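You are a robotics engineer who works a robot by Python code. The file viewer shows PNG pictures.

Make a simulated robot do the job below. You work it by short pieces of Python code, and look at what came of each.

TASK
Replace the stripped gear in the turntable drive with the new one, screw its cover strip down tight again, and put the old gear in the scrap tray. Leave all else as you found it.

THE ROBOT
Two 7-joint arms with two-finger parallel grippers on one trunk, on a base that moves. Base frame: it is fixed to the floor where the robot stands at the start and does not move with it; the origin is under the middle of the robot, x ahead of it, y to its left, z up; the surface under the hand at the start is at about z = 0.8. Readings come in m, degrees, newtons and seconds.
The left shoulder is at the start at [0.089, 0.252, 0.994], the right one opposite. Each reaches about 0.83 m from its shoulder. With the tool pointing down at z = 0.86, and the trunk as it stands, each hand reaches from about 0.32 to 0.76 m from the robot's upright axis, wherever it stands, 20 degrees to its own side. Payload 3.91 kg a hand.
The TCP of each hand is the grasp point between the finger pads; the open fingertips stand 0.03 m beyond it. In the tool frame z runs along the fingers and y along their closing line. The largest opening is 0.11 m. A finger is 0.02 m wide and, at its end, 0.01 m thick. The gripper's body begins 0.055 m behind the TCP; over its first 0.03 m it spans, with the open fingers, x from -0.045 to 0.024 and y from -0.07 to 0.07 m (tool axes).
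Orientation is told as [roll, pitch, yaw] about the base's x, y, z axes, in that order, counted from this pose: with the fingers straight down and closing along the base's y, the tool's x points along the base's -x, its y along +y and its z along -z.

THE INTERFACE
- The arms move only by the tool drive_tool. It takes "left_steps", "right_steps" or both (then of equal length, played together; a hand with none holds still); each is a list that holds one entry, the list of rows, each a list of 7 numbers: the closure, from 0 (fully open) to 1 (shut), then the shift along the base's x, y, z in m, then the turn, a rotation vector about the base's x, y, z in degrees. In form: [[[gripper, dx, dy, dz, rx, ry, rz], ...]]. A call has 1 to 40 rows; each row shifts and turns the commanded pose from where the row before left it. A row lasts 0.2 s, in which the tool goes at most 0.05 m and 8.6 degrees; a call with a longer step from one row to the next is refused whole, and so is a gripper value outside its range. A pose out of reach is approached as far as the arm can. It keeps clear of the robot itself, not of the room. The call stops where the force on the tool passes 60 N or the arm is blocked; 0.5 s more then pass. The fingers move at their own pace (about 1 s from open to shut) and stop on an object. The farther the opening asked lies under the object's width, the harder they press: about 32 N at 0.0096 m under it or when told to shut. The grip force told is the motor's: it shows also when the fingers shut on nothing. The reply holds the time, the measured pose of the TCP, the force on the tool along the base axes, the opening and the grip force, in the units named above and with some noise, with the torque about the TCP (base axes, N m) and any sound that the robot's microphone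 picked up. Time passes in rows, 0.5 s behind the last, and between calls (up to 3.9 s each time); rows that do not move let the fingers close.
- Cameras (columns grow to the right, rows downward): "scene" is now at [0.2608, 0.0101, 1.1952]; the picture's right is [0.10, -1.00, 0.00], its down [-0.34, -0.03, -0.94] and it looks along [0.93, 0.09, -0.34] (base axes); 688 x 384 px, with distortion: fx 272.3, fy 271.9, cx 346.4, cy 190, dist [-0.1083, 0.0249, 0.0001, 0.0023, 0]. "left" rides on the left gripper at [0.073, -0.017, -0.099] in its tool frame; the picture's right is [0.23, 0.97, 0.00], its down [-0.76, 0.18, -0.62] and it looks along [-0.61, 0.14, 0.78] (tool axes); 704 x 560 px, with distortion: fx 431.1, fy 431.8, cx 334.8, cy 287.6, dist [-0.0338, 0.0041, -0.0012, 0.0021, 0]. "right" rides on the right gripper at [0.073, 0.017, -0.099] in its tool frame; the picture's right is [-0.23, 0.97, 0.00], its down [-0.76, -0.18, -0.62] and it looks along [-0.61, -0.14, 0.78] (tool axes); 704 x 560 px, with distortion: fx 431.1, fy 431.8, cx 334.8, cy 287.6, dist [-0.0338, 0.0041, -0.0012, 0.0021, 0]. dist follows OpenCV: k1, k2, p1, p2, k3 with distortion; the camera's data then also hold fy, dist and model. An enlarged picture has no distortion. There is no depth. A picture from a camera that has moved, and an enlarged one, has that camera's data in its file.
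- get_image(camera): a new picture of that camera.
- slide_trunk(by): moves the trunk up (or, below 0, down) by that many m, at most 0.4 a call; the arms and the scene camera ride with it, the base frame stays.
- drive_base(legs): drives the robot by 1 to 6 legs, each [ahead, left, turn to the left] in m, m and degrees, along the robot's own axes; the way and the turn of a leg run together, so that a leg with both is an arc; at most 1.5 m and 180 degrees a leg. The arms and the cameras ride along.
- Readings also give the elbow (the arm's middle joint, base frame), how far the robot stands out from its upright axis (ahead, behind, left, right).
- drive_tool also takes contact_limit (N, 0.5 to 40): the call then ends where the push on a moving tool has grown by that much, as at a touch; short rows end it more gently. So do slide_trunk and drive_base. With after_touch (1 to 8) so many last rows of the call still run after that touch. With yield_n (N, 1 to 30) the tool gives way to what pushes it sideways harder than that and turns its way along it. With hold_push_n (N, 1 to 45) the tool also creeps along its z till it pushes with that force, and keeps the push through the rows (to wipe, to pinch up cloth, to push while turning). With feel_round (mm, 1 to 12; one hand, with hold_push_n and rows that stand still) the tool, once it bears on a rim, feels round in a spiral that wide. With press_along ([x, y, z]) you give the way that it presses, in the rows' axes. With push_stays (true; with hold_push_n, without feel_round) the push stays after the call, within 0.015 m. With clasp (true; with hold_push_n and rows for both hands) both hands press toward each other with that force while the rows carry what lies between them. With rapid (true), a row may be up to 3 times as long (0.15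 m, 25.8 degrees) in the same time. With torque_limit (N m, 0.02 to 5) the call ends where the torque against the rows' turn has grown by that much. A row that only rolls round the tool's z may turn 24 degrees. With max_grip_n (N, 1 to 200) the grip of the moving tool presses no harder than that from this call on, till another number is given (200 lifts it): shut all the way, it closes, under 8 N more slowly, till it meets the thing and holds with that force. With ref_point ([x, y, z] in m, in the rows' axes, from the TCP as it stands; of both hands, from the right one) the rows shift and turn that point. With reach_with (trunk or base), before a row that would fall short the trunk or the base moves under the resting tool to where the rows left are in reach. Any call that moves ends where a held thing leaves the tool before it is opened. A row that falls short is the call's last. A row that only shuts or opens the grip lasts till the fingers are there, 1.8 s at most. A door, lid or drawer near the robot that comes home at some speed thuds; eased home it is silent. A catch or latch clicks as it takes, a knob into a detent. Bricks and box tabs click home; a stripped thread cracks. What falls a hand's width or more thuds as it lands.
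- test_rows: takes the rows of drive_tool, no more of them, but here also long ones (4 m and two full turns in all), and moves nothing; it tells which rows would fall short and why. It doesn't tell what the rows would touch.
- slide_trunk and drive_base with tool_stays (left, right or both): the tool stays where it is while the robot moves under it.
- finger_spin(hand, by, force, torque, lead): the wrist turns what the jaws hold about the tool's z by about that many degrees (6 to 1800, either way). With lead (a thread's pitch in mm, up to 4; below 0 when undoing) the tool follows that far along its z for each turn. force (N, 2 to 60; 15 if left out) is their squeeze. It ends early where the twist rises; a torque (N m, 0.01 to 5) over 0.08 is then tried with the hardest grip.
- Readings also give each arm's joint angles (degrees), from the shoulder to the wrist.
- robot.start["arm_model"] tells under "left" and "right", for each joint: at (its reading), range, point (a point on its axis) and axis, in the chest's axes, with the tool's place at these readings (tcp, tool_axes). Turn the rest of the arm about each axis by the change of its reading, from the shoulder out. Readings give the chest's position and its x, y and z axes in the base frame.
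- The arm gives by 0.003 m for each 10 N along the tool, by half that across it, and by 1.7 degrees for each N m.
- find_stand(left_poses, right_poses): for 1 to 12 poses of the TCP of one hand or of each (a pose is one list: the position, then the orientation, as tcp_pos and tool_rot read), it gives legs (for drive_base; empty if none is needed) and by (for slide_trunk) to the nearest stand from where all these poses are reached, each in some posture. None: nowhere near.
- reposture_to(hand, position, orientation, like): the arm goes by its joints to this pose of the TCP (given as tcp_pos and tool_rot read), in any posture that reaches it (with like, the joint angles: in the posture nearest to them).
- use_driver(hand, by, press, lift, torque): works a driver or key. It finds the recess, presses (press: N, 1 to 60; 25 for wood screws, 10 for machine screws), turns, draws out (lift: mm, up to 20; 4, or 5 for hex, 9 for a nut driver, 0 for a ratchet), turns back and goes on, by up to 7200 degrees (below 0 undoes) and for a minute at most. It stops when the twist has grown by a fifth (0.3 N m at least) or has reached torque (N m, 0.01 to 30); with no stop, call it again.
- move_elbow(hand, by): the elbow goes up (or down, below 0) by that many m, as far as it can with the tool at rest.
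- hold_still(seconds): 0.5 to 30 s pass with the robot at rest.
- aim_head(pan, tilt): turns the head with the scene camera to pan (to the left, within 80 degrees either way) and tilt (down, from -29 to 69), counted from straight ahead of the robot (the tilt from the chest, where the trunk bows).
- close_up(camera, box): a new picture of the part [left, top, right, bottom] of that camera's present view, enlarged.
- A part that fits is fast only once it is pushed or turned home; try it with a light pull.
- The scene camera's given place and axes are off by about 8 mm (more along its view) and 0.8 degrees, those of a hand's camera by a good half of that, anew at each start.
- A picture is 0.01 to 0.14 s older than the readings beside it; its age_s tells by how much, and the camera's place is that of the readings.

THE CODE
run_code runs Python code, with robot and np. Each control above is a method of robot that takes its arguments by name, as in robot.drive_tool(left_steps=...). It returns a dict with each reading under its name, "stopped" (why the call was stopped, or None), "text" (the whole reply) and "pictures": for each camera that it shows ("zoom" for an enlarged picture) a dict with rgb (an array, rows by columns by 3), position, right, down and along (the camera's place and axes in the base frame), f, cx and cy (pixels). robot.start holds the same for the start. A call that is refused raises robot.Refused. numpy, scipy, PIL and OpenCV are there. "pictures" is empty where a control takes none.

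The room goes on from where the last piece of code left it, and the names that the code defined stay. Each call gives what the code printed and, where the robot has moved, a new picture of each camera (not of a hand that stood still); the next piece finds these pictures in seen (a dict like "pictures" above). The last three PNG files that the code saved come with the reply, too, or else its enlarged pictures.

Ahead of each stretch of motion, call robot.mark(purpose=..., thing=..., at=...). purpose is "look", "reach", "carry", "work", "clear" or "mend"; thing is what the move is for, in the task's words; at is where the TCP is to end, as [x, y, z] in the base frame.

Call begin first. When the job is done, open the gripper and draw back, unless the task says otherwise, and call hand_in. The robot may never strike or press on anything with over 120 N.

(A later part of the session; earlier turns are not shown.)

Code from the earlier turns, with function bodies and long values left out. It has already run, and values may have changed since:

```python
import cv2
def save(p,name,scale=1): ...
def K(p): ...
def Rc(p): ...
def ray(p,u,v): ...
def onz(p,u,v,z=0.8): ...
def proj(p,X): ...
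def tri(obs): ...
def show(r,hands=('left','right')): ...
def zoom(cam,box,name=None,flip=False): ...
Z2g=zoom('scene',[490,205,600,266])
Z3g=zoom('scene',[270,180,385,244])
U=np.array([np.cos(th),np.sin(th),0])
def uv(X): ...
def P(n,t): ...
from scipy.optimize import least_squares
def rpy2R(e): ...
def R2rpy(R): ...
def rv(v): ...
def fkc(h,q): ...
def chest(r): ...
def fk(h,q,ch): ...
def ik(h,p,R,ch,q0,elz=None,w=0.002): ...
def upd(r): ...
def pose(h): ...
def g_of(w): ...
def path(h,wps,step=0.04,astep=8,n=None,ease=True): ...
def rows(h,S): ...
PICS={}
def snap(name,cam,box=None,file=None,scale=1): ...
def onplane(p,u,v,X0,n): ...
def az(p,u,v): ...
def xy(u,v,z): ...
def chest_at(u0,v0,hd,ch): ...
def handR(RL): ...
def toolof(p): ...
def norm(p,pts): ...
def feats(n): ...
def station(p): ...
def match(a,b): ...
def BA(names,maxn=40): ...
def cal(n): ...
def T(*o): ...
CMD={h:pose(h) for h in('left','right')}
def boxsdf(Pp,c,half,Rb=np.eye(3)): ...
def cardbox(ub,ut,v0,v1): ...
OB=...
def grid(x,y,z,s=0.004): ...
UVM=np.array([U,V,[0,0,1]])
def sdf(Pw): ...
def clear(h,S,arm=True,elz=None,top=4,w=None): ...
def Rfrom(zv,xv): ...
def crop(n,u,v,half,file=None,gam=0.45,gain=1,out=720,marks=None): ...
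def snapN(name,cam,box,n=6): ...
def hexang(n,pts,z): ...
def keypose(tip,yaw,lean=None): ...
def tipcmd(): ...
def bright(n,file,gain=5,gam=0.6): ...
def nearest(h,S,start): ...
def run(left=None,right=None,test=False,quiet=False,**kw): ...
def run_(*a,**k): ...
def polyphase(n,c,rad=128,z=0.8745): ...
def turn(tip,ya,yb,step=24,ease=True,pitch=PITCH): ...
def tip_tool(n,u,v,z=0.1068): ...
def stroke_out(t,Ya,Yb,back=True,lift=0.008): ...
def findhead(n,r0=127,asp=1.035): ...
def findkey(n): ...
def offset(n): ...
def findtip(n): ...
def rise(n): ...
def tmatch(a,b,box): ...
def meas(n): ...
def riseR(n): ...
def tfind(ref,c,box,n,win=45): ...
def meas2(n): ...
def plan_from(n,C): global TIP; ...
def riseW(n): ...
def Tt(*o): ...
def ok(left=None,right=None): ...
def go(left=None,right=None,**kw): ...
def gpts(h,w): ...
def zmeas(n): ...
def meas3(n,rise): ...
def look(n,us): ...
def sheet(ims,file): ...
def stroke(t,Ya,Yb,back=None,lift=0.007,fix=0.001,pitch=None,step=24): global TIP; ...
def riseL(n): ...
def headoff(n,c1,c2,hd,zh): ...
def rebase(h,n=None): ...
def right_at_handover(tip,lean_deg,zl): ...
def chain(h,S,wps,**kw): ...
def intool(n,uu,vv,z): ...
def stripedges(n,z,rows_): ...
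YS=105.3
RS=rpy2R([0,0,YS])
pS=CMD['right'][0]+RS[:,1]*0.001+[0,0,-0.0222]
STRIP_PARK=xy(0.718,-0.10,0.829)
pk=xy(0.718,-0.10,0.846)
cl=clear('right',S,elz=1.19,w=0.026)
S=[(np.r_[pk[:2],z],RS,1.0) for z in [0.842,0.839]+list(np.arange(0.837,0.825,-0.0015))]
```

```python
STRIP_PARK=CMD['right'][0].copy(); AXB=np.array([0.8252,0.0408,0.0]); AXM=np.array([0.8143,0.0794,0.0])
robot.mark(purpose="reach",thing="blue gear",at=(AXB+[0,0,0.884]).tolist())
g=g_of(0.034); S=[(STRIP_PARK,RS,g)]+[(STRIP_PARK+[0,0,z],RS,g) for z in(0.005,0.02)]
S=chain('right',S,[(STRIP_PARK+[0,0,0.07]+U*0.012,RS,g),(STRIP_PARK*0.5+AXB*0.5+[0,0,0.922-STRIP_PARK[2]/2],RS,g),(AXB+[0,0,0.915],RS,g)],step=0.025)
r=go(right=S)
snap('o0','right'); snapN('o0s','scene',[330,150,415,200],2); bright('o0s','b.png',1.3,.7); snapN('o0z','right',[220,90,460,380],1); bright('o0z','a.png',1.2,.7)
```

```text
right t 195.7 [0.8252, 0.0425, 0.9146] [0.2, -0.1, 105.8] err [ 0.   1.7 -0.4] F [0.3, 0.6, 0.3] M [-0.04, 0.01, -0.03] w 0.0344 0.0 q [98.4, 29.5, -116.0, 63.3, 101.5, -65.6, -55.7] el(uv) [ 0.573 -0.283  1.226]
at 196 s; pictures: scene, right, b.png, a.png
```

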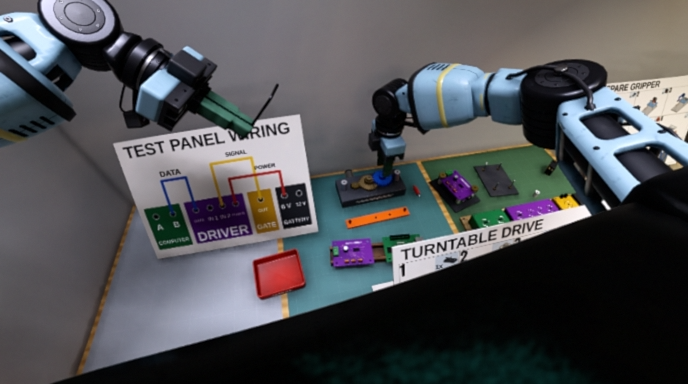

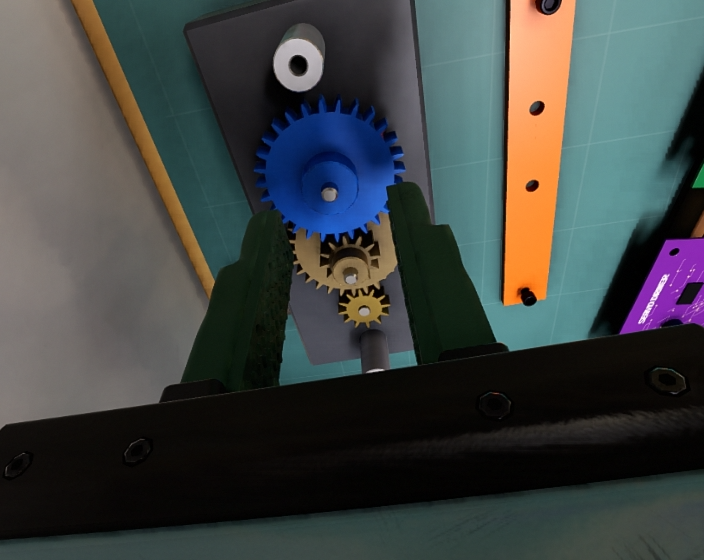

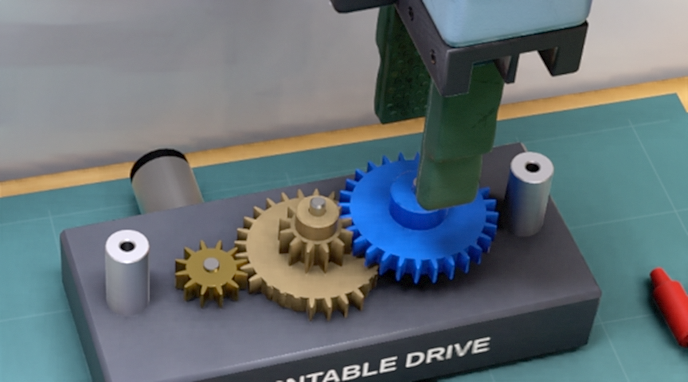

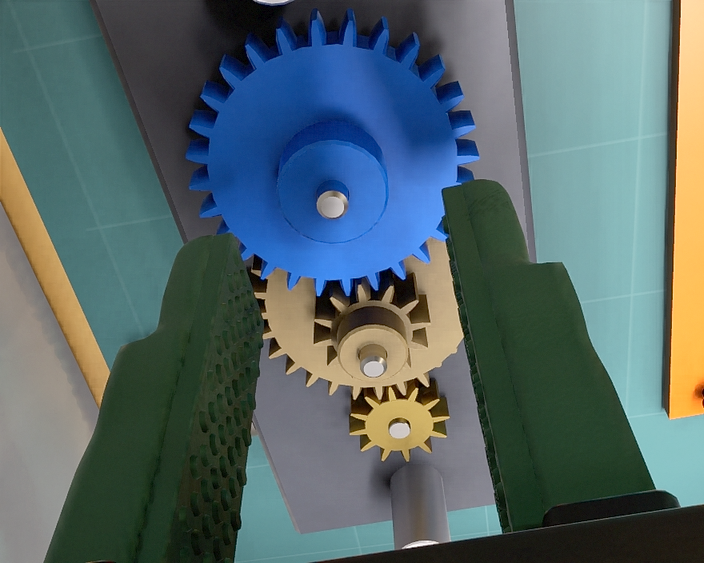

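```python
snapN('o0y','right',[290,160,410,335],2); bright('o0y','a.png',1.2,.7)
snapN('o0t','scene',[348,167,396,194],3); bright('o0t','b.png',1.3,.7)
for nme,o in[('mid axle top',(('o0s',317.5,203.5),('o0z',374,368.5))),('mid hub top',(('o0s',317.5,209.5),('o0z',373,355))),('motor shaft',(('o0s',211,264),('o0z',400,429))),('R post',(('o0s',533,165),('o0',298,65)))]: print(nme,T(*o))
def circ(c,r,n=60): a=np.linspace(0,2*np.pi,n); return np.array(c)+r*np.c_[np.cos(a),np.sin(a),0*a]
def overlay(n,curves,file,scale=2,gain=1.2,gam=.7):
    p=cal(n); im=cv2.resize((np.clip(p.get('avg',p['rgb'])*gain/255,0,1)**gam*255).astype(np.uint8),None,fx=scale,fy=scale,interpolation=cv2.INTER_CUBIC)
    for c in curves:
        for q in np.atleast_2d(proj(p,c)): cv2.circle(im,tuple(int(round(x)) for x in (q+.5)*scale-.5),1,(255,0,0),-1)
    save(im,file)
print('blue axle',intool('o0z',331.5,204.5,0.866),onz(cal('o0z'),331.5,204.5,0.866),'hub',onz(cal('o0z'),332.5,191,0.862),np.linalg.norm(onz(cal('o0z'),277,191,0.862)-onz(cal('o0z'),388,191,0.862)))
print('brown hub',np.linalg.norm(onz(cal('o0z'),338,355,0.862)-onz(cal('o0z'),408,355,0.862)))
print('base top',onz(cal('o0z'),299,532,0.83),T(('o0z',299,532),('o0s',62,228)))
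```

```text
mid axle top (array([0.8135, 0.0787, 0.8692]), [0.0002, 0.0002])
mid hub top (array([0.8138, 0.0782, 0.8653]), [0.0005, 0.0005])
motor shaft (array([0.8031, 0.1167, 0.8465]), [0.0005, 0.0005])
R post (array([ 0.8363, -0.0026,  0.8671]), [0.0005, 0.0005])
blue axle [-0.0002 -0.0017  0.0493] [0.8244 0.0411 0.866 ] hub [0.8243 0.0402 0.862 ] 0.021907684465784193
brown hub 0.015953398261253228
base top [0.8295 0.178  0.83  ] (array([0.83  , 0.1733, 0.835 ]), [0.0009, 0.0009])
at 196 s; pictures: a.png, b.png
```

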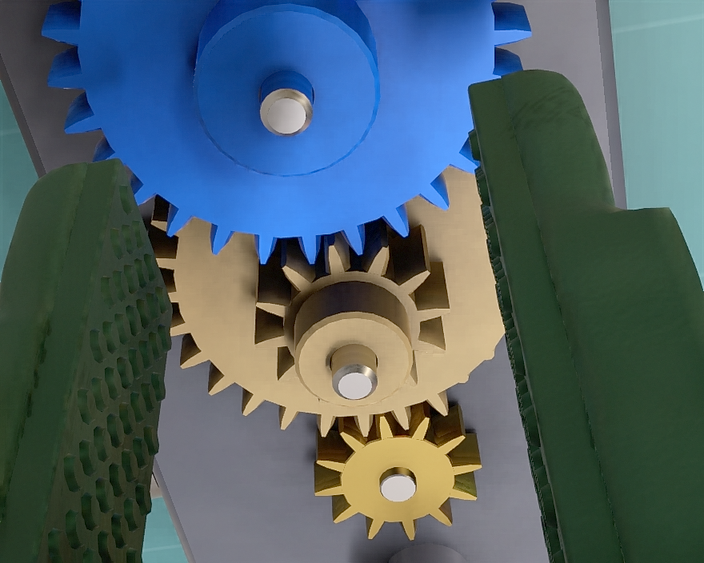

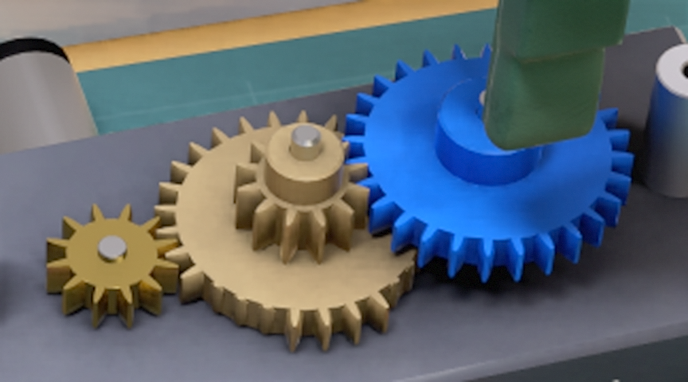

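```python
FC=np.array([-0.0015,0.0012,0])
d=(intool('o0z',331.5,204.5,0.866)-FC)*[1,1,0]; pB=CMD['right'][0]+RS@d+[0,0,-0.0308]
S=[(pB+[0,0,z],RS,g_of(0.032)) for z in(0.022,0.012,0.004,0,0)]+[(pB,RS,1.0)]*3
r=go(right=S,max_grip_n=18); snapN('o1z','right',[220,90,460,380],1); bright('o1z','a.png',1.2,.7)
BLUE_PARK=xy(0.712,-0.243,0.84)
robot.mark(purpose="carry",thing="blue gear",at=BLUE_PARK.tolist())
if abs(r['right_grip_width']-0.021)<0.003 and np.linalg.norm(r['right_mean force'][:2])<4:
    S=[(pB+[0,0,z],RS,1.0) for z in(0.002,0.005,0.009,0.014,0.019,0.024,0.029,0.032)]
    r=go(right=S,contact_limit=5)
snapN('o2s','scene',[330,150,415,200],2); bright('o2s','b.png',1.3,.7); snapN('o2z','right',[220,90,460,380],1)
```

```text
right t 198.0 [0.8262, 0.0406, 0.8837] [0.2, 0.0, 105.9] err [-2.2  0.3 -0.5] F [-3.4, 0.2, -0.4] M [-0.03, 0.06, -0.01] w 0.0212 18.4 q [94.8, 27.1, -117.1, 58.0, 102.6, -62.9, -58.5] el(uv) [ 0.575 -0.272  1.208]
  mean F [-1.5, -0.06, 0.05]
right t 200.0 [0.8282, 0.038, 0.9142] [0.1, 0.0, 105.8] err [-0.2 -2.3 -2. ] F [0.5, -0.3, -0.2] M [-0.02, -0.02, 0.03] w 0.0212 18.7 q [98.1, 29.1, -116.1, 61.8, 102.0, -65.6, -56.9] el(uv) [ 0.572 -0.283  1.227]
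at 200 s; pictures: scene, right, a.png, b.png
```

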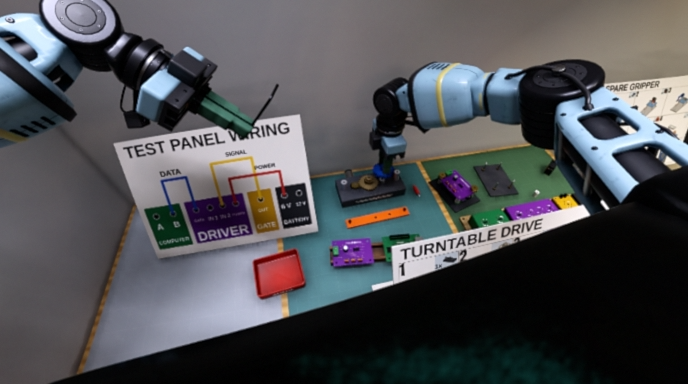

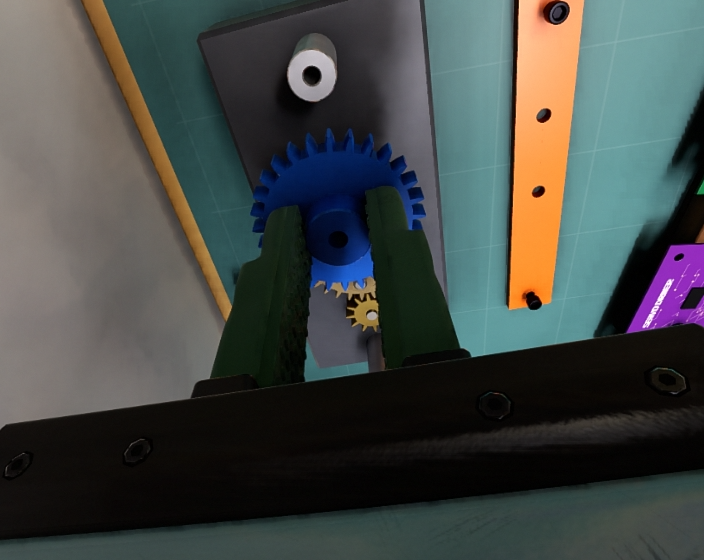

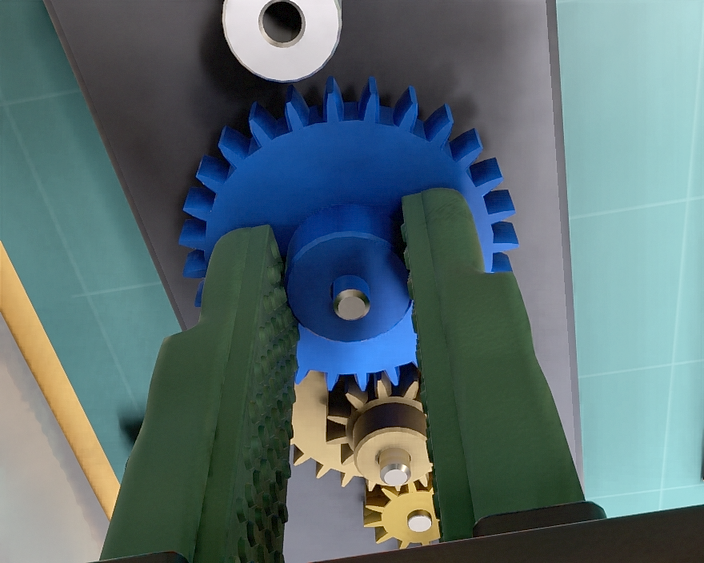

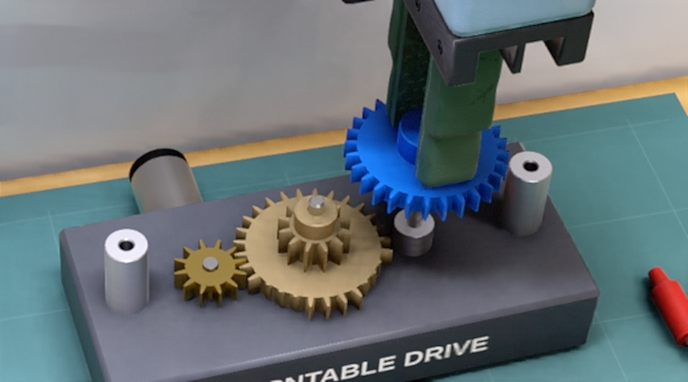

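```python
pk=xy(0.712,-0.243,0.855); c0=CMD['right'][0]
S=path('right',[(np.r_[(c0*0.45+pk*0.55)[:2],0.92],RS,1),(np.r_[(c0*0.1+pk*0.9)[:2],0.89],RS,1),(pk,RS,1)],step=0.025)
cl=clear('right',S,elz=1.2,w=0.021); print(len(S),cl); assert cl[0][0][1][0]>0.003
r=go(right=S)
S=[(np.r_[pk[:2],z],RS,1.0) for z in [0.851,0.847]+list(np.arange(0.8445,0.833,-0.0015))]
r=go(right=S,contact_limit=3)
snap('o3','right')
```

```text
8 ([(('fing', 'panel'), (0.0149, 7)), (('fing', 'din'), (0.0275, 6)), (('rail', 'wall'), (0.0389, 0)), (('fore', 'TT'), (0.0521, 7))], [90.0, 53.0, -112.0, 88.0, 84.0, -60.0, -50.0])
right t 202.1 [0.7468, -0.0865, 0.8563] [0.0, 0.0, 105.9] err [-0.6 -0.8  1.3] F [0.5, -0.3, 0.3] M [-0.03, -0.03, 0.04] w 0.0212 18.9 q [96.0, 51.7, -120.9, 88.0, 88.4, -56.0, -49.9] el(uv) [ 0.506 -0.395  1.218]
right t 204.3 [0.747, -0.0856, 0.8385] [0.1, 0.0, 105.9] err [-0.4  0.1 -0. ] F [0.0, 1.1, 0.4] M [-0.01, 0.0, 0.01] w 0.0212 18.5 q [93.6, 50.4, -120.7, 85.8, 88.1, -54.3, -50.3] el(uv) [ 0.513 -0.39   1.21 ]
  >> stopped in row 9 (right hand): the force on the tool changed by as much as was asked; the commanded pose now lies on the row's line, as far along as the tool got
at 204 s; pictures: scene, right
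```

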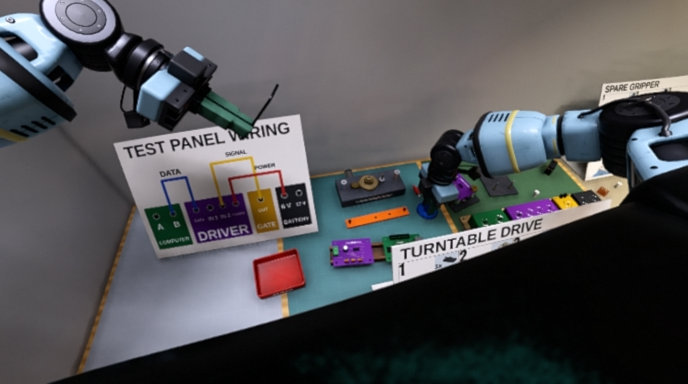

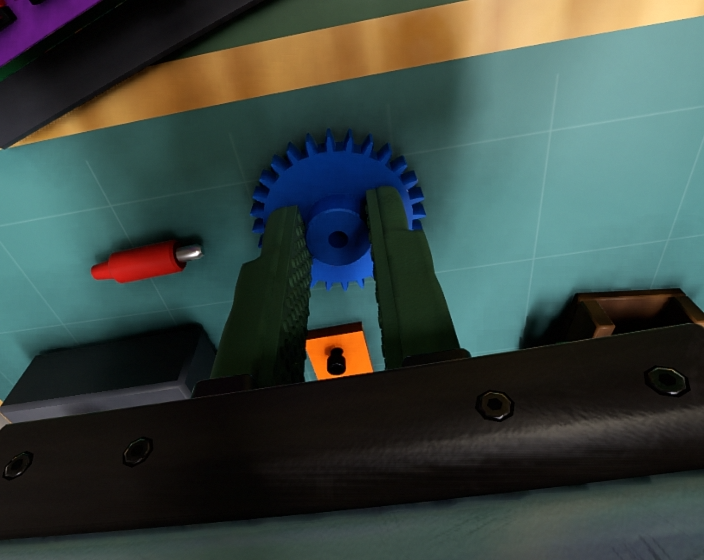

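```python
BLUE_PARK=CMD['right'][0].copy(); AXM=np.array([0.8145,0.0790,0])
robot.mark(purpose="reach",thing="stripped gear",at=(AXM+[0,0,0.884]).tolist())
g=g_of(0.03); S=[(BLUE_PARK,RS,g)]+[(BLUE_PARK+[0,0,z],RS,g) for z in(0.005,0.02)]
S=chain('right',S,[(np.r_[(BLUE_PARK*0.9+AXM*0.1)[:2],0.89],RS,g),(np.r_[(BLUE_PARK*0.5+AXM*0.5)[:2],0.92],RS,g),(AXM+[0,0,0.91],RS,g)],step=0.028)
r=go(right=S)
snap('p0','right'); snapN('p0z','right',[270,130,410,310],1); bright('p0z','a.png',1.2,.7)
```

```text
right t 207.2 [0.8143, 0.0784, 0.9113] [0.1, 0.0, 105.8] err [-0.2 -0.6  1.3] F [-0.8, -1.3, -1.0] M [0.03, 0.04, 0.01] w 0.03 0.0 q [95.9, 25.8, -111.6, 62.0, 98.0, -67.6, -52.0] el(uv) [ 0.579 -0.264  1.212]
at 207 s; pictures: scene, right, a.png
```

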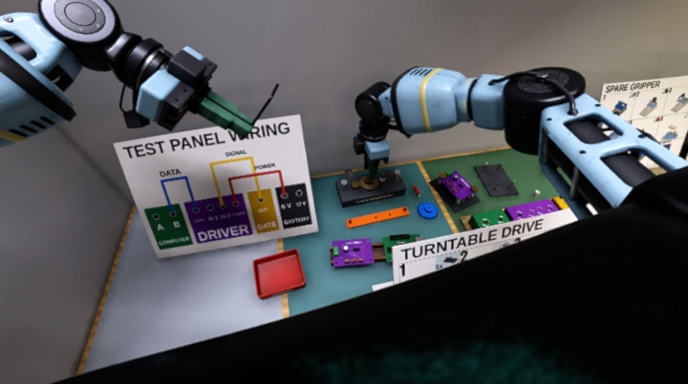

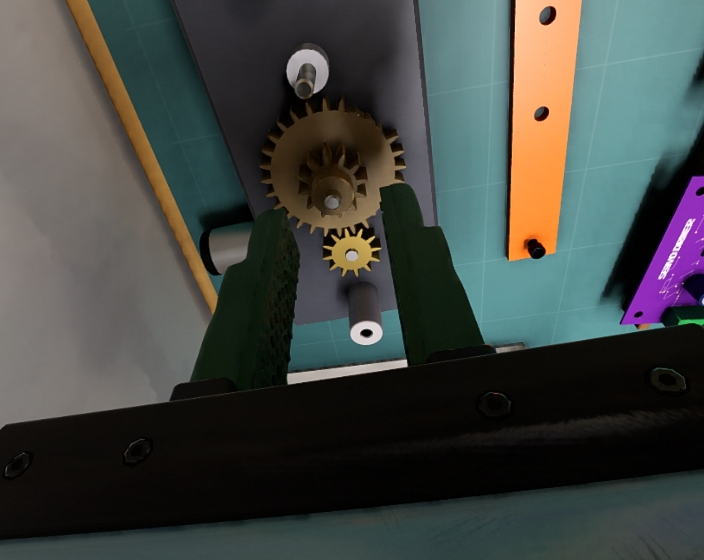

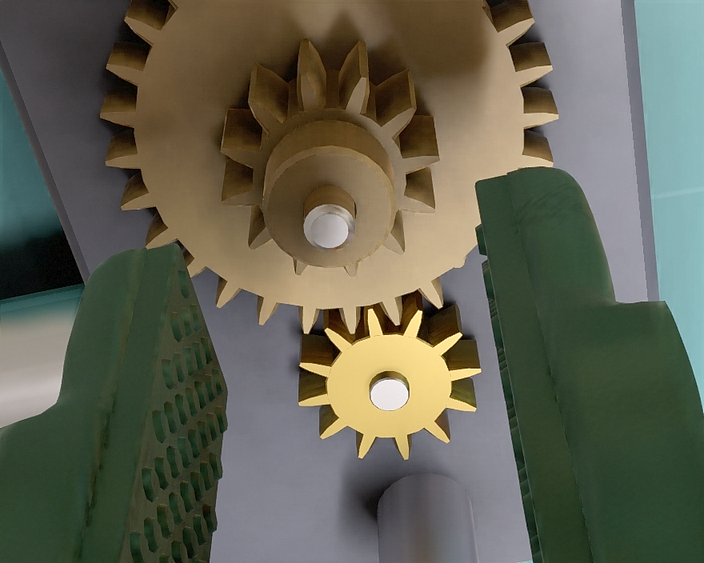

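```python
d=(intool('p0z',329,231,0.866)-FC)*[1,1,0]; print(d,onz(cal('p0z'),329,231,0.866)); pM=CMD['right'][0]+0.8*RS@d+[0,0,-0.0258]
S=[(pM+[0,0,z],RS,g_of(0.026)) for z in(0.018,0.009,0.003,0,0)]+[(pM,RS,1.0)]*3
r=go(right=S,max_grip_n=18); snapN('p1z','right',[220,90,460,380],1); bright('p1z','a.png',1.2,.7)
TRAY=xy(0.60,0.170,0.0)
robot.mark(purpose="carry",thing="stripped gear",at=(TRAY+[0,0,0.856]).tolist())
if abs(r['right_grip_width']-0.0152)<0.003 and np.linalg.norm(r['right_mean force'])<4:
    S=[(pM+[0,0,z],RS,1.0) for z in(0.002,0.005,0.009,0.014,0.019,0.024,0.029,0.034,0.039,0.044)]
    r=go(right=S,contact_limit=5)
snapN('p2s','scene',[330,150,415,200],2); bright('p2s','b.png',1.3,.7); snap('p2','right')
```

```text
[-0.0001 -0.0019  0.    ] [0.8148 0.08   0.866 ]
right t 209.6 [0.8162, 0.0788, 0.8845] [0.1, 0.0, 105.8] err [ 0.2 -0.7  0.3] F [-0.3, -0.2, 0.5] M [-0.01, 0.0, 0.0] w 0.015 18.2 q [93.0, 23.7, -112.6, 57.7, 98.6, -65.3, -54.0] el(uv) [ 0.577 -0.254  1.2  ]
  mean F [-0.02, 0.04, 0.12]
right t 212.0 [0.8163, 0.0798, 0.9281] [-0.2, 0.2, 105.7] err [ 0.3  0.3 -0.1] F [-0.3, 1.1, -0.2] M [0.02, -0.01, 0.0] w 0.015 18.7 q [97.3, 26.3, -111.1, 63.0, 98.1, -68.9, -51.7] el(uv) [ 0.575 -0.264  1.224]
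at 212 s; pictures: scene, right, a.png, b.png
```

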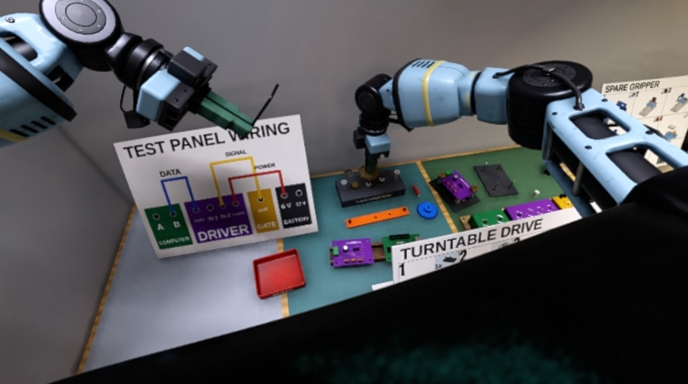

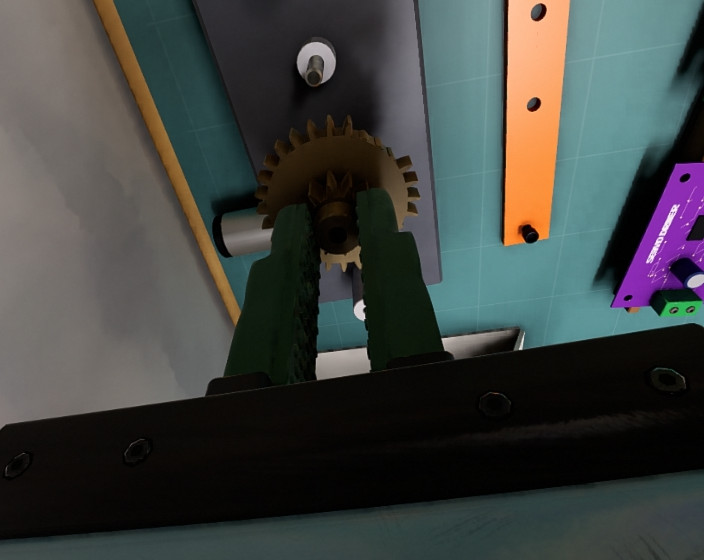

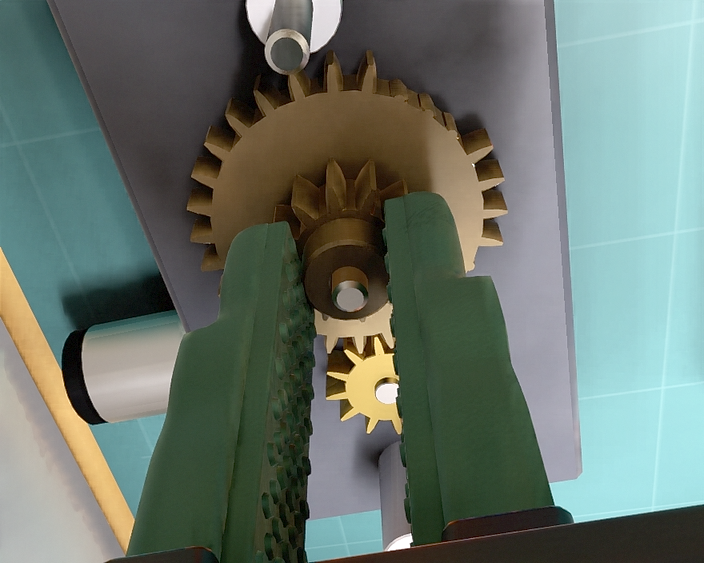

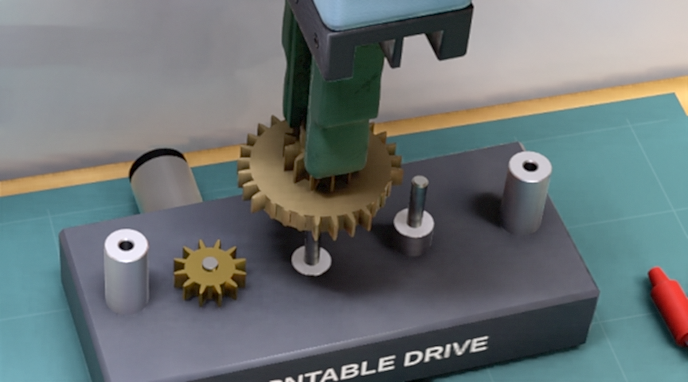

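```python
def set_left_obstacle():
    p,R=CMD['left']; Ru=UVM@R
    OB['key']=(UVM@(p+R@np.array([-0.022,0.015,0.026])),np.array([0.05,0.02,0.004]),Ru)
    OB['Lfing']=(UVM@(p+R@np.array([0,0,-0.012])),np.array([0.011,0.021,0.043]),Ru)
    OB['Lbody']=(UVM@(p+R@np.array([0.025,0,-0.1])),np.array([0.07,0.07,0.045]),Ru)
set_left_obstacle(); OB['tray']=(np.array([0.60,0.17,0.814]),np.array([0.055,0.06,0.014]))
RT=rpy2R([0,0,85])
S=path('right',[(xy(0.735,-0.04,0.928),RS,1),(xy(0.65,0.07,0.897),rpy2R([0,0,95]),1),(xy(0.60,0.168,0.893),RT,1),(xy(0.60,0.170,0.872),RT,1)],step=0.028)
cl=clear('right',S,elz=1.2,w=0.015,top=6); print(len(S),cl); assert cl[0][0][1][0]>0.008
r=go(right=S); snap('p3','right')
```

```text
14 ([(('fing', 'tray'), (0.014, 13)), (('fore', 'Lfing'), (0.0361, 12)), (('wrist', 'key'), (0.038, 11)), (('rail', 'W'), (0.0392, 6)), (('wrist', 'Lfing'), (0.0403, 11)), (('fing', 'din'), (0.0416, 7))], [94.0, -2.0, -116.0, 82.0, 87.0, -64.0, 19.0])
right t 215.3 [0.5509, 0.2946, 0.8718] [-0.3, -0.3, 85.3] err [ 0.9  0.7 -0.2] F [0.3, 0.0, 0.1] M [0.0, -0.04, 0.02] w 0.015 18.6 q [92.9, -1.4, -115.3, 82.1, 85.7, -64.2, 19.2] el(uv) [ 0.579 -0.108  1.202]
at 215 s; pictures: scene, right
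```

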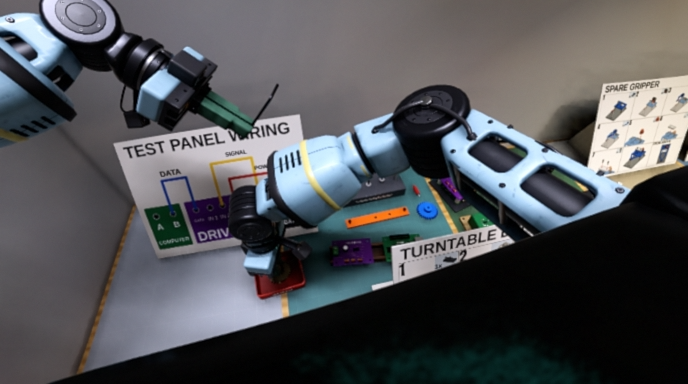

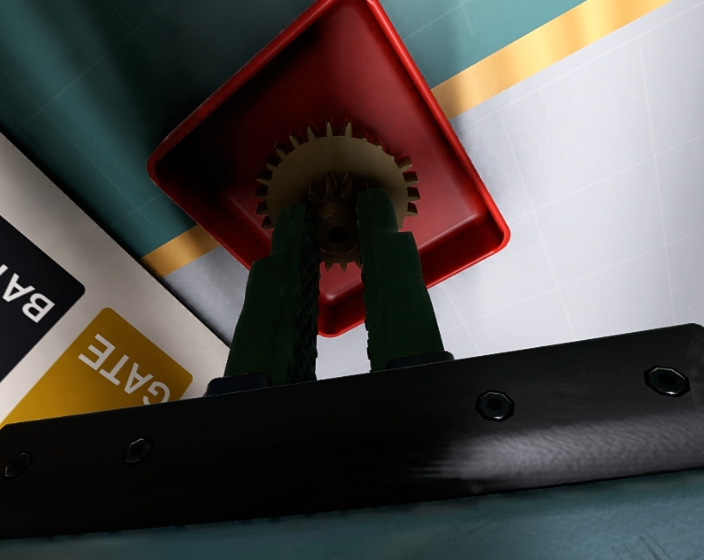

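```python
pk=CMD['right'][0].copy()
S=[(np.r_[pk[:2],z],RT,1.0) for z in [0.868,0.864]+list(np.arange(0.861,0.849,-0.0015))]
r=go(right=S,contact_limit=3)
print(Tt(('m0l',301,82),('Z2b',206,198)))
save(PICS['Z3g'],'a.png'); save(PICS['m0g'],'b.png')
```

```text
right t 217.7 [0.5496, 0.2927, 0.8548] [-0.3, -0.2, 85.3] err [-0.4 -1.2 -0.1] F [0.1, -0.6, 0.0] M [-0.01, 0.0, -0.02] w 0.015 19.0 q [90.9, -1.9, -116.0, 80.2, 84.4, -63.2, 18.6] el(uv) [ 0.578 -0.105  1.187]
  >> stopped in row 10 (right hand): the force on the tool changed by as much as was asked; the commanded pose now lies on the row's line, as far along as the tool got
(array([ 0.4754, -0.5791,  0.8342]), [0.0032, 0.0032])
Traceback (most recent call last):
  File "code80", line 6, in <module>
    save(PICS['Z3g'],'a.png'); save(PICS['m0g'],'b.png')
         ~~~~^^^^^^^
KeyError: 'Z3g'
at 218 s; pictures: scene, right
```

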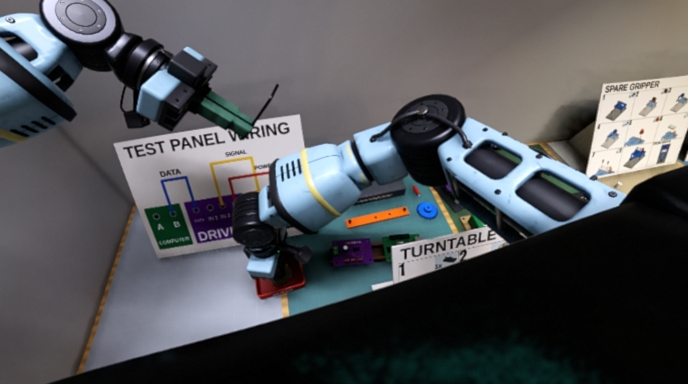

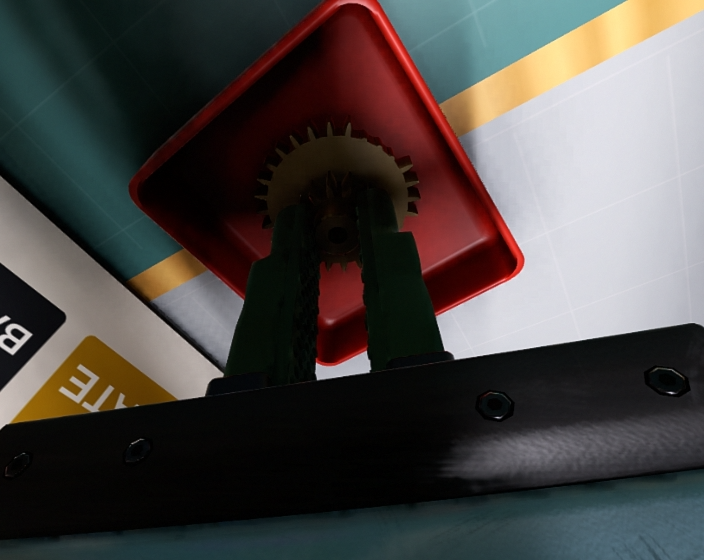

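```python
PICS['Z3g']=dict(Z3g,cam='scene'); PICS['Z2g']=dict(Z2g,cam='scene'); save(Z2g,'a.png'); save(PICS['m0g'],'b.png')
pT=CMD['right'][0].copy(); g=g_of(0.03); RN=rpy2R([0,0,60])
S=[(pT,RT,g)]+[(pT+[0,0,z],RT,g) for z in(0.006,0.024)]
S=chain('right',S,[(xy(0.615,0.13,0.895),RT,g),(xy(0.65,0.02,0.905),rpy2R([0,0,80]),g),(xy(0.67,-0.15,0.98),rpy2R([0,0,75]),g),(xy(0.66,-0.40,1.0),rpy2R([0,0,70]),g),(xy(0.60,-0.55,1.0),rpy2R([0,0,65]),g)],step=0.042)
S2_=chain('right',S,[(xy(0.49,-0.59,0.97),RN,g),(xy(0.476,-0.583,0.885),RN,g)],step=0.03)
for ez in(1.19,1.25): print(len(S),len(S2_),clear('right',S2_,elz=ez,top=7))
ok(right=S2_)
```

```text
22 29 ([(('fing', 'tray'), (-0.0031, 0)), (('wrist', 'key'), (0.0407, 3)), (('fing', 'din'), (0.0411, 5)), (('fore', 'Lfing'), (0.042, 2)), (('wrist', 'Lfing'), (0.0425, 3)), (('fore', 'key'), (0.048, 2)), (('rail', 'TT'), (0.0509, 23))], [-57.0, 68.0, 47.0, 90.0, 81.0, -69.0, -59.0])
22 29 ([(('fing', 'tray'), (-0.0031, 0)), (('fore', 'Lfing'), (0.0277, 2)), (('fore', 'key'), (0.0358, 2)), (('wrist', 'key'), (0.0407, 3)), (('fing', 'din'), (0.0411, 5)), (('wrist', 'Lfing'), (0.0425, 3)), (('rail', 'TT'), (0.0509, 23))], [89.0, 105.0, -114.0, 90.0, 93.0, -55.0, -58.0])
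at 218 s; pictures: scene, a.png, b.png
```

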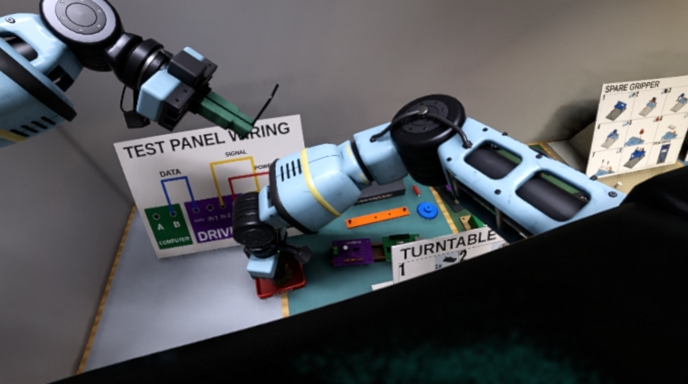

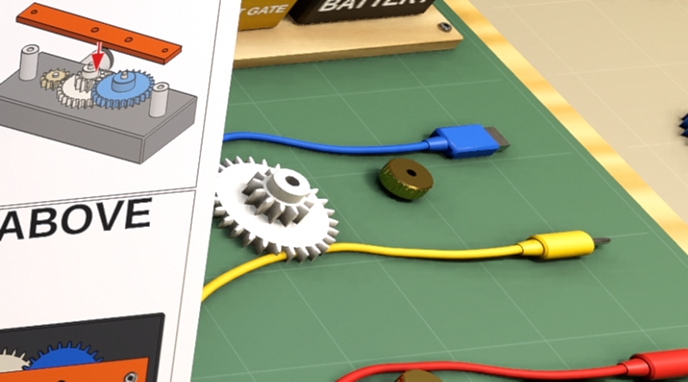

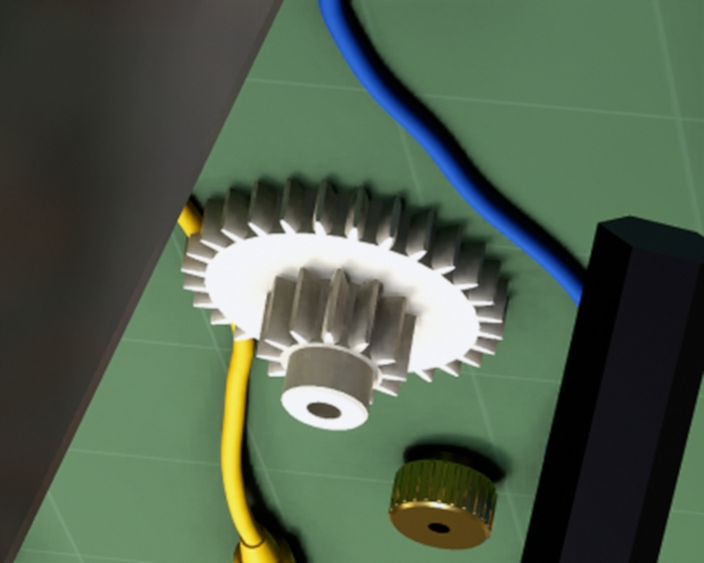

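```python
t=T(('m0g',324,409),('Z2g',291,181)); print(t,uv(t[0])); HUB=t[0]
robot.mark(purpose="reach",thing="new gear",at=[float(HUB[0]),float(HUB[1]),0.853])
r=go(right=S)
if r['right_elbow'][2]>1.19:
    S=path('right',[(xy(0.49,-0.59,0.97),RN,g),(np.r_[HUB[:2],0.885],RN,g)],step=0.03); r=go(right=S)
    snap('q0','right'); snapN('q0z','right',[245,90,425,270],2); bright('q0z','a.png',1,1)
    snapN('q0l','left',[295,90,345,135],2); bright('q0l','b.png',1,1)
```

```text
(array([ 0.5878, -0.4659,  0.8349]), [0.0021, 0.0021]) [ 0.4751 -0.5804  0.8349]
right t 222.8 [0.7029, -0.411, 1.0003] [0.0, 0.1, 65.7] err [-0.5 -1.4  0.3] F [0.3, 0.6, 0.1] M [0.0, 0.0, 0.0] w 0.03 0.0 q [114.9, 94.3, -113.7, 85.8, 89.4, -81.1, -55.6] el(uv) [ 0.299 -0.51   1.24 ]
right t 224.7 [0.5863, -0.4655, 0.8821] [-0.3, -0.1, 60.4] err [-1.5  0.4 -2.9] F [0.5, -0.3, -0.2] M [0.04, -0.04, 0.02] w 0.03 0.1 q [119.8, 112.2, -130.8, 91.8, 81.4, -67.3, -58.3] el(uv) [ 0.201 -0.502  1.194]
at 225 s; pictures: scene, right, a.png, b.png
```

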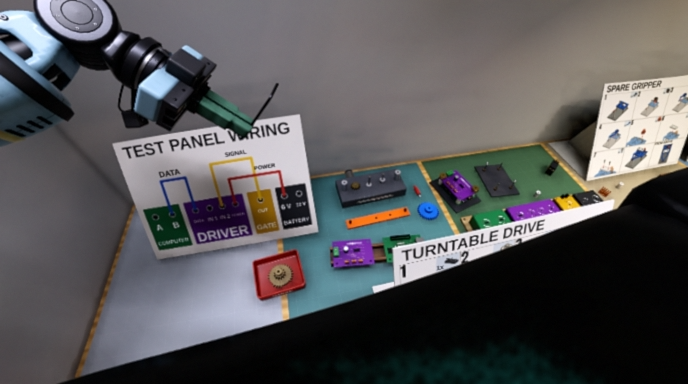

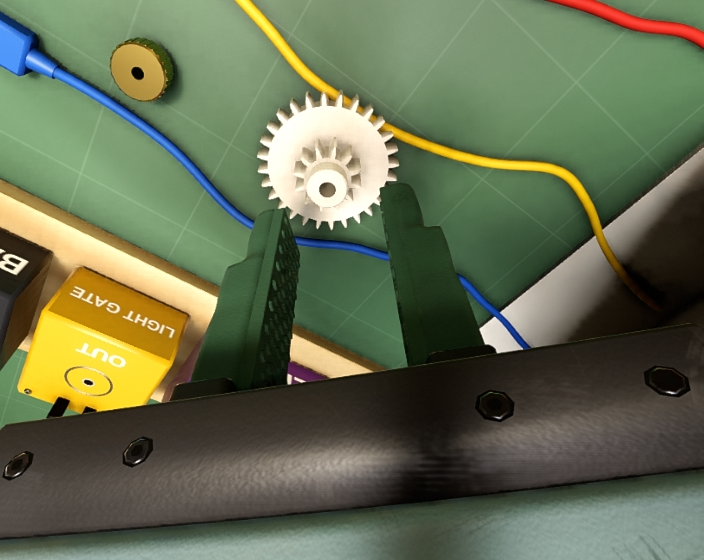

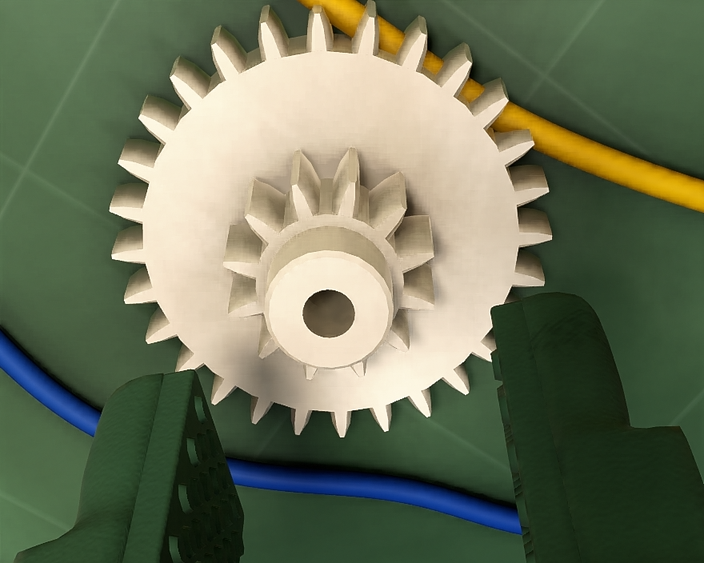

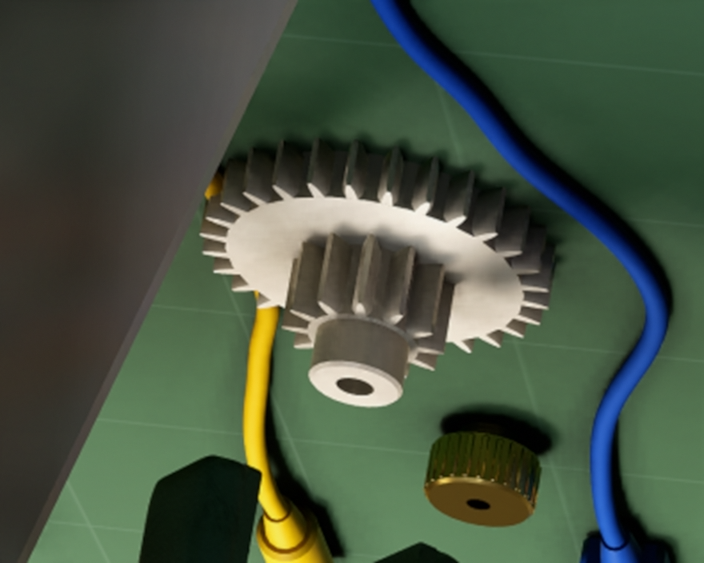

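```python
def fitgear(n,tips,hub,N=28,rt=0.030,hh=0.022,tilt=True,z0=0.808,free_h=False):
    p=cal(n); tips=np.array(tips,float); X=np.array([onz(p,*t,z0) for t in tips])
    c=least_squares(lambda c:np.linalg.norm(X[:,:2]-c[:2],axis=1)-c[2],np.r_[X[:,:2].mean(0),rt]).x
    a=np.arctan2(X[:,1]-c[1],X[:,0]-c[0]); ph=np.angle(np.exp(1j*N*a).mean())/N; kk=np.round((a-ph)*N/2/np.pi)
    def f(x):
        R=rv([x[4],x[5],0]) if tilt else np.eye(3); an=np.radians(x[3])+kk*2*np.pi/N
        M=np.r_[rt*np.c_[np.cos(an),np.sin(an),0*an],[[0,0,hh+(x[6]/1000 if free_h else 0)]]]
        e=proj(p,M@R.T+x[:3]/1000)-np.r_[tips,[hub]]; e[-1]*=5; return np.r_[e.ravel(),x[4:]*1e-3]
    s=least_squares(f,np.r_[c[:2]*1000,z0*1000,np.degrees(ph),0,0,0],loss='soft_l1'); return s.x,np.abs(s.fun).mean()
old=[(220,306),(262,323),(306,332),(352,332),(396,323),(439,307),(148,246),(123,207),(107,164),(102,116),(107,67),(552,164),(557,118),(552,70)]
xo,e=fitgear('p0z',old,(329,207),tilt=False,z0=0.84,free_h=True); print(xo,e)
new=[(297,434),(342,436),(386,431),(428,416),(467,393),(253,422),(213,403),(177,374),(147,340),(124,300),(112,257),(110,210),(118,163),(139,118),(170,78),(214,47),(262,26),(316,19),(372,22),(424,39),(471,64),(508,100),(536,143),(549,190),(552,237),(543,283)]
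xn,e=fitgear('q0z',new,(329,313),hh=0.022+xo[6]/1000); print(xn,e); print(fitgear('q0z',new,(329,313),free_h=True)); print(fitgear('q0z',new,(329,313),tilt=False,free_h=True))
a=T(('q0z',329,313),('q0l',356,386)); b=T(('q0z',*proj(cal('q0z'),xn[:3]/1000)),('q0l',374,272)); print(a,b,a[0]-b[0])
```

```text
[814.8221  80.0799 840.4209  -3.8143   0.       0.      -2.694 ] 0.5899290727169222
[ 589.2753 -468.1095  807.3479   -1.1408   -0.6766    0.4182    0.    ] 0.7623067943161232
(array([ 589.1725, -468.2019,  807.7761,   -1.1463,   -1.0932,    0.8631,
         -3.2595]), np.float64(0.6876791794606082))
(array([ 589.3832, -467.9635,  806.9333,   -1.114 ,   -0.    ,    0.    ,
         -2.1443]), np.float64(1.0167019605914598))
(array([ 0.5889, -0.4695,  0.8313]), [0.0011, 0.0011]) (array([ 0.5889, -0.4695,  0.8116]), [0.0009, 0.0009]) [ 0.0001 -0.0001  0.0196]
at 225 s; pictures: none, as the robot has not moved
```

```python
d=(intool('q0z',329,313,0.828)-FC)*[1,1,0]; print(d,zmeas('q0z')); pN=CMD['right'][0]+0.9*RN@d+[0,0,0.852-zmeas('q0z')]
S=[(pN+[0,0,z],RN,g_of(0.026)) for z in(0.022,0.011,0.003,0,0)]+[(pN,RN,1.0)]*3
r=go(right=S,max_grip_n=24)
robot.mark(purpose="carry",thing="new gear",at=(AXM+[0,0,0.884]).tolist())
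if abs(r['right_grip_width']-0.015)<0.002:
    r=go(right=[(pN+[0,0,z],RN,1.0) for z in(0.003,0.01,0.025,0.045)])
snap('q1','right'); snapN('q1z','right',[235,100,435,290],2); bright('q1z','a.png',1,.8)
```

```text
[ 0.0009 -0.0038  0.    ] 0.8824870911995565
right t 227.2 [0.5893, -0.4693, 0.8532] [-0.3, -0.1, 60.4] err [-1.1 -1.  -1.3] F [0.5, -0.5, -0.4] M [0.02, 0.04, -0.01] w 0.0149 22.2 q [114.4, 105.4, -137.7, 86.5, 87.5, -56.7, -58.5] el(uv) [ 0.229 -0.507  1.213]
  mean F [0.28, -0.06, 0.11]
right t 228.5 [0.5885, -0.4698, 0.8995] [-0.3, 0.0, 60.4] err [-1.9 -1.5 -0. ] F [0.3, -0.3, -0.2] M [-0.02, 0.04, 0.01] w 0.0149 22.0 q [108.9, 109.0, -124.5, 91.2, 85.8, -64.9, -58.1] el(uv) [ 0.205 -0.507  1.222]
at 228 s; pictures: scene, right, a.png
```

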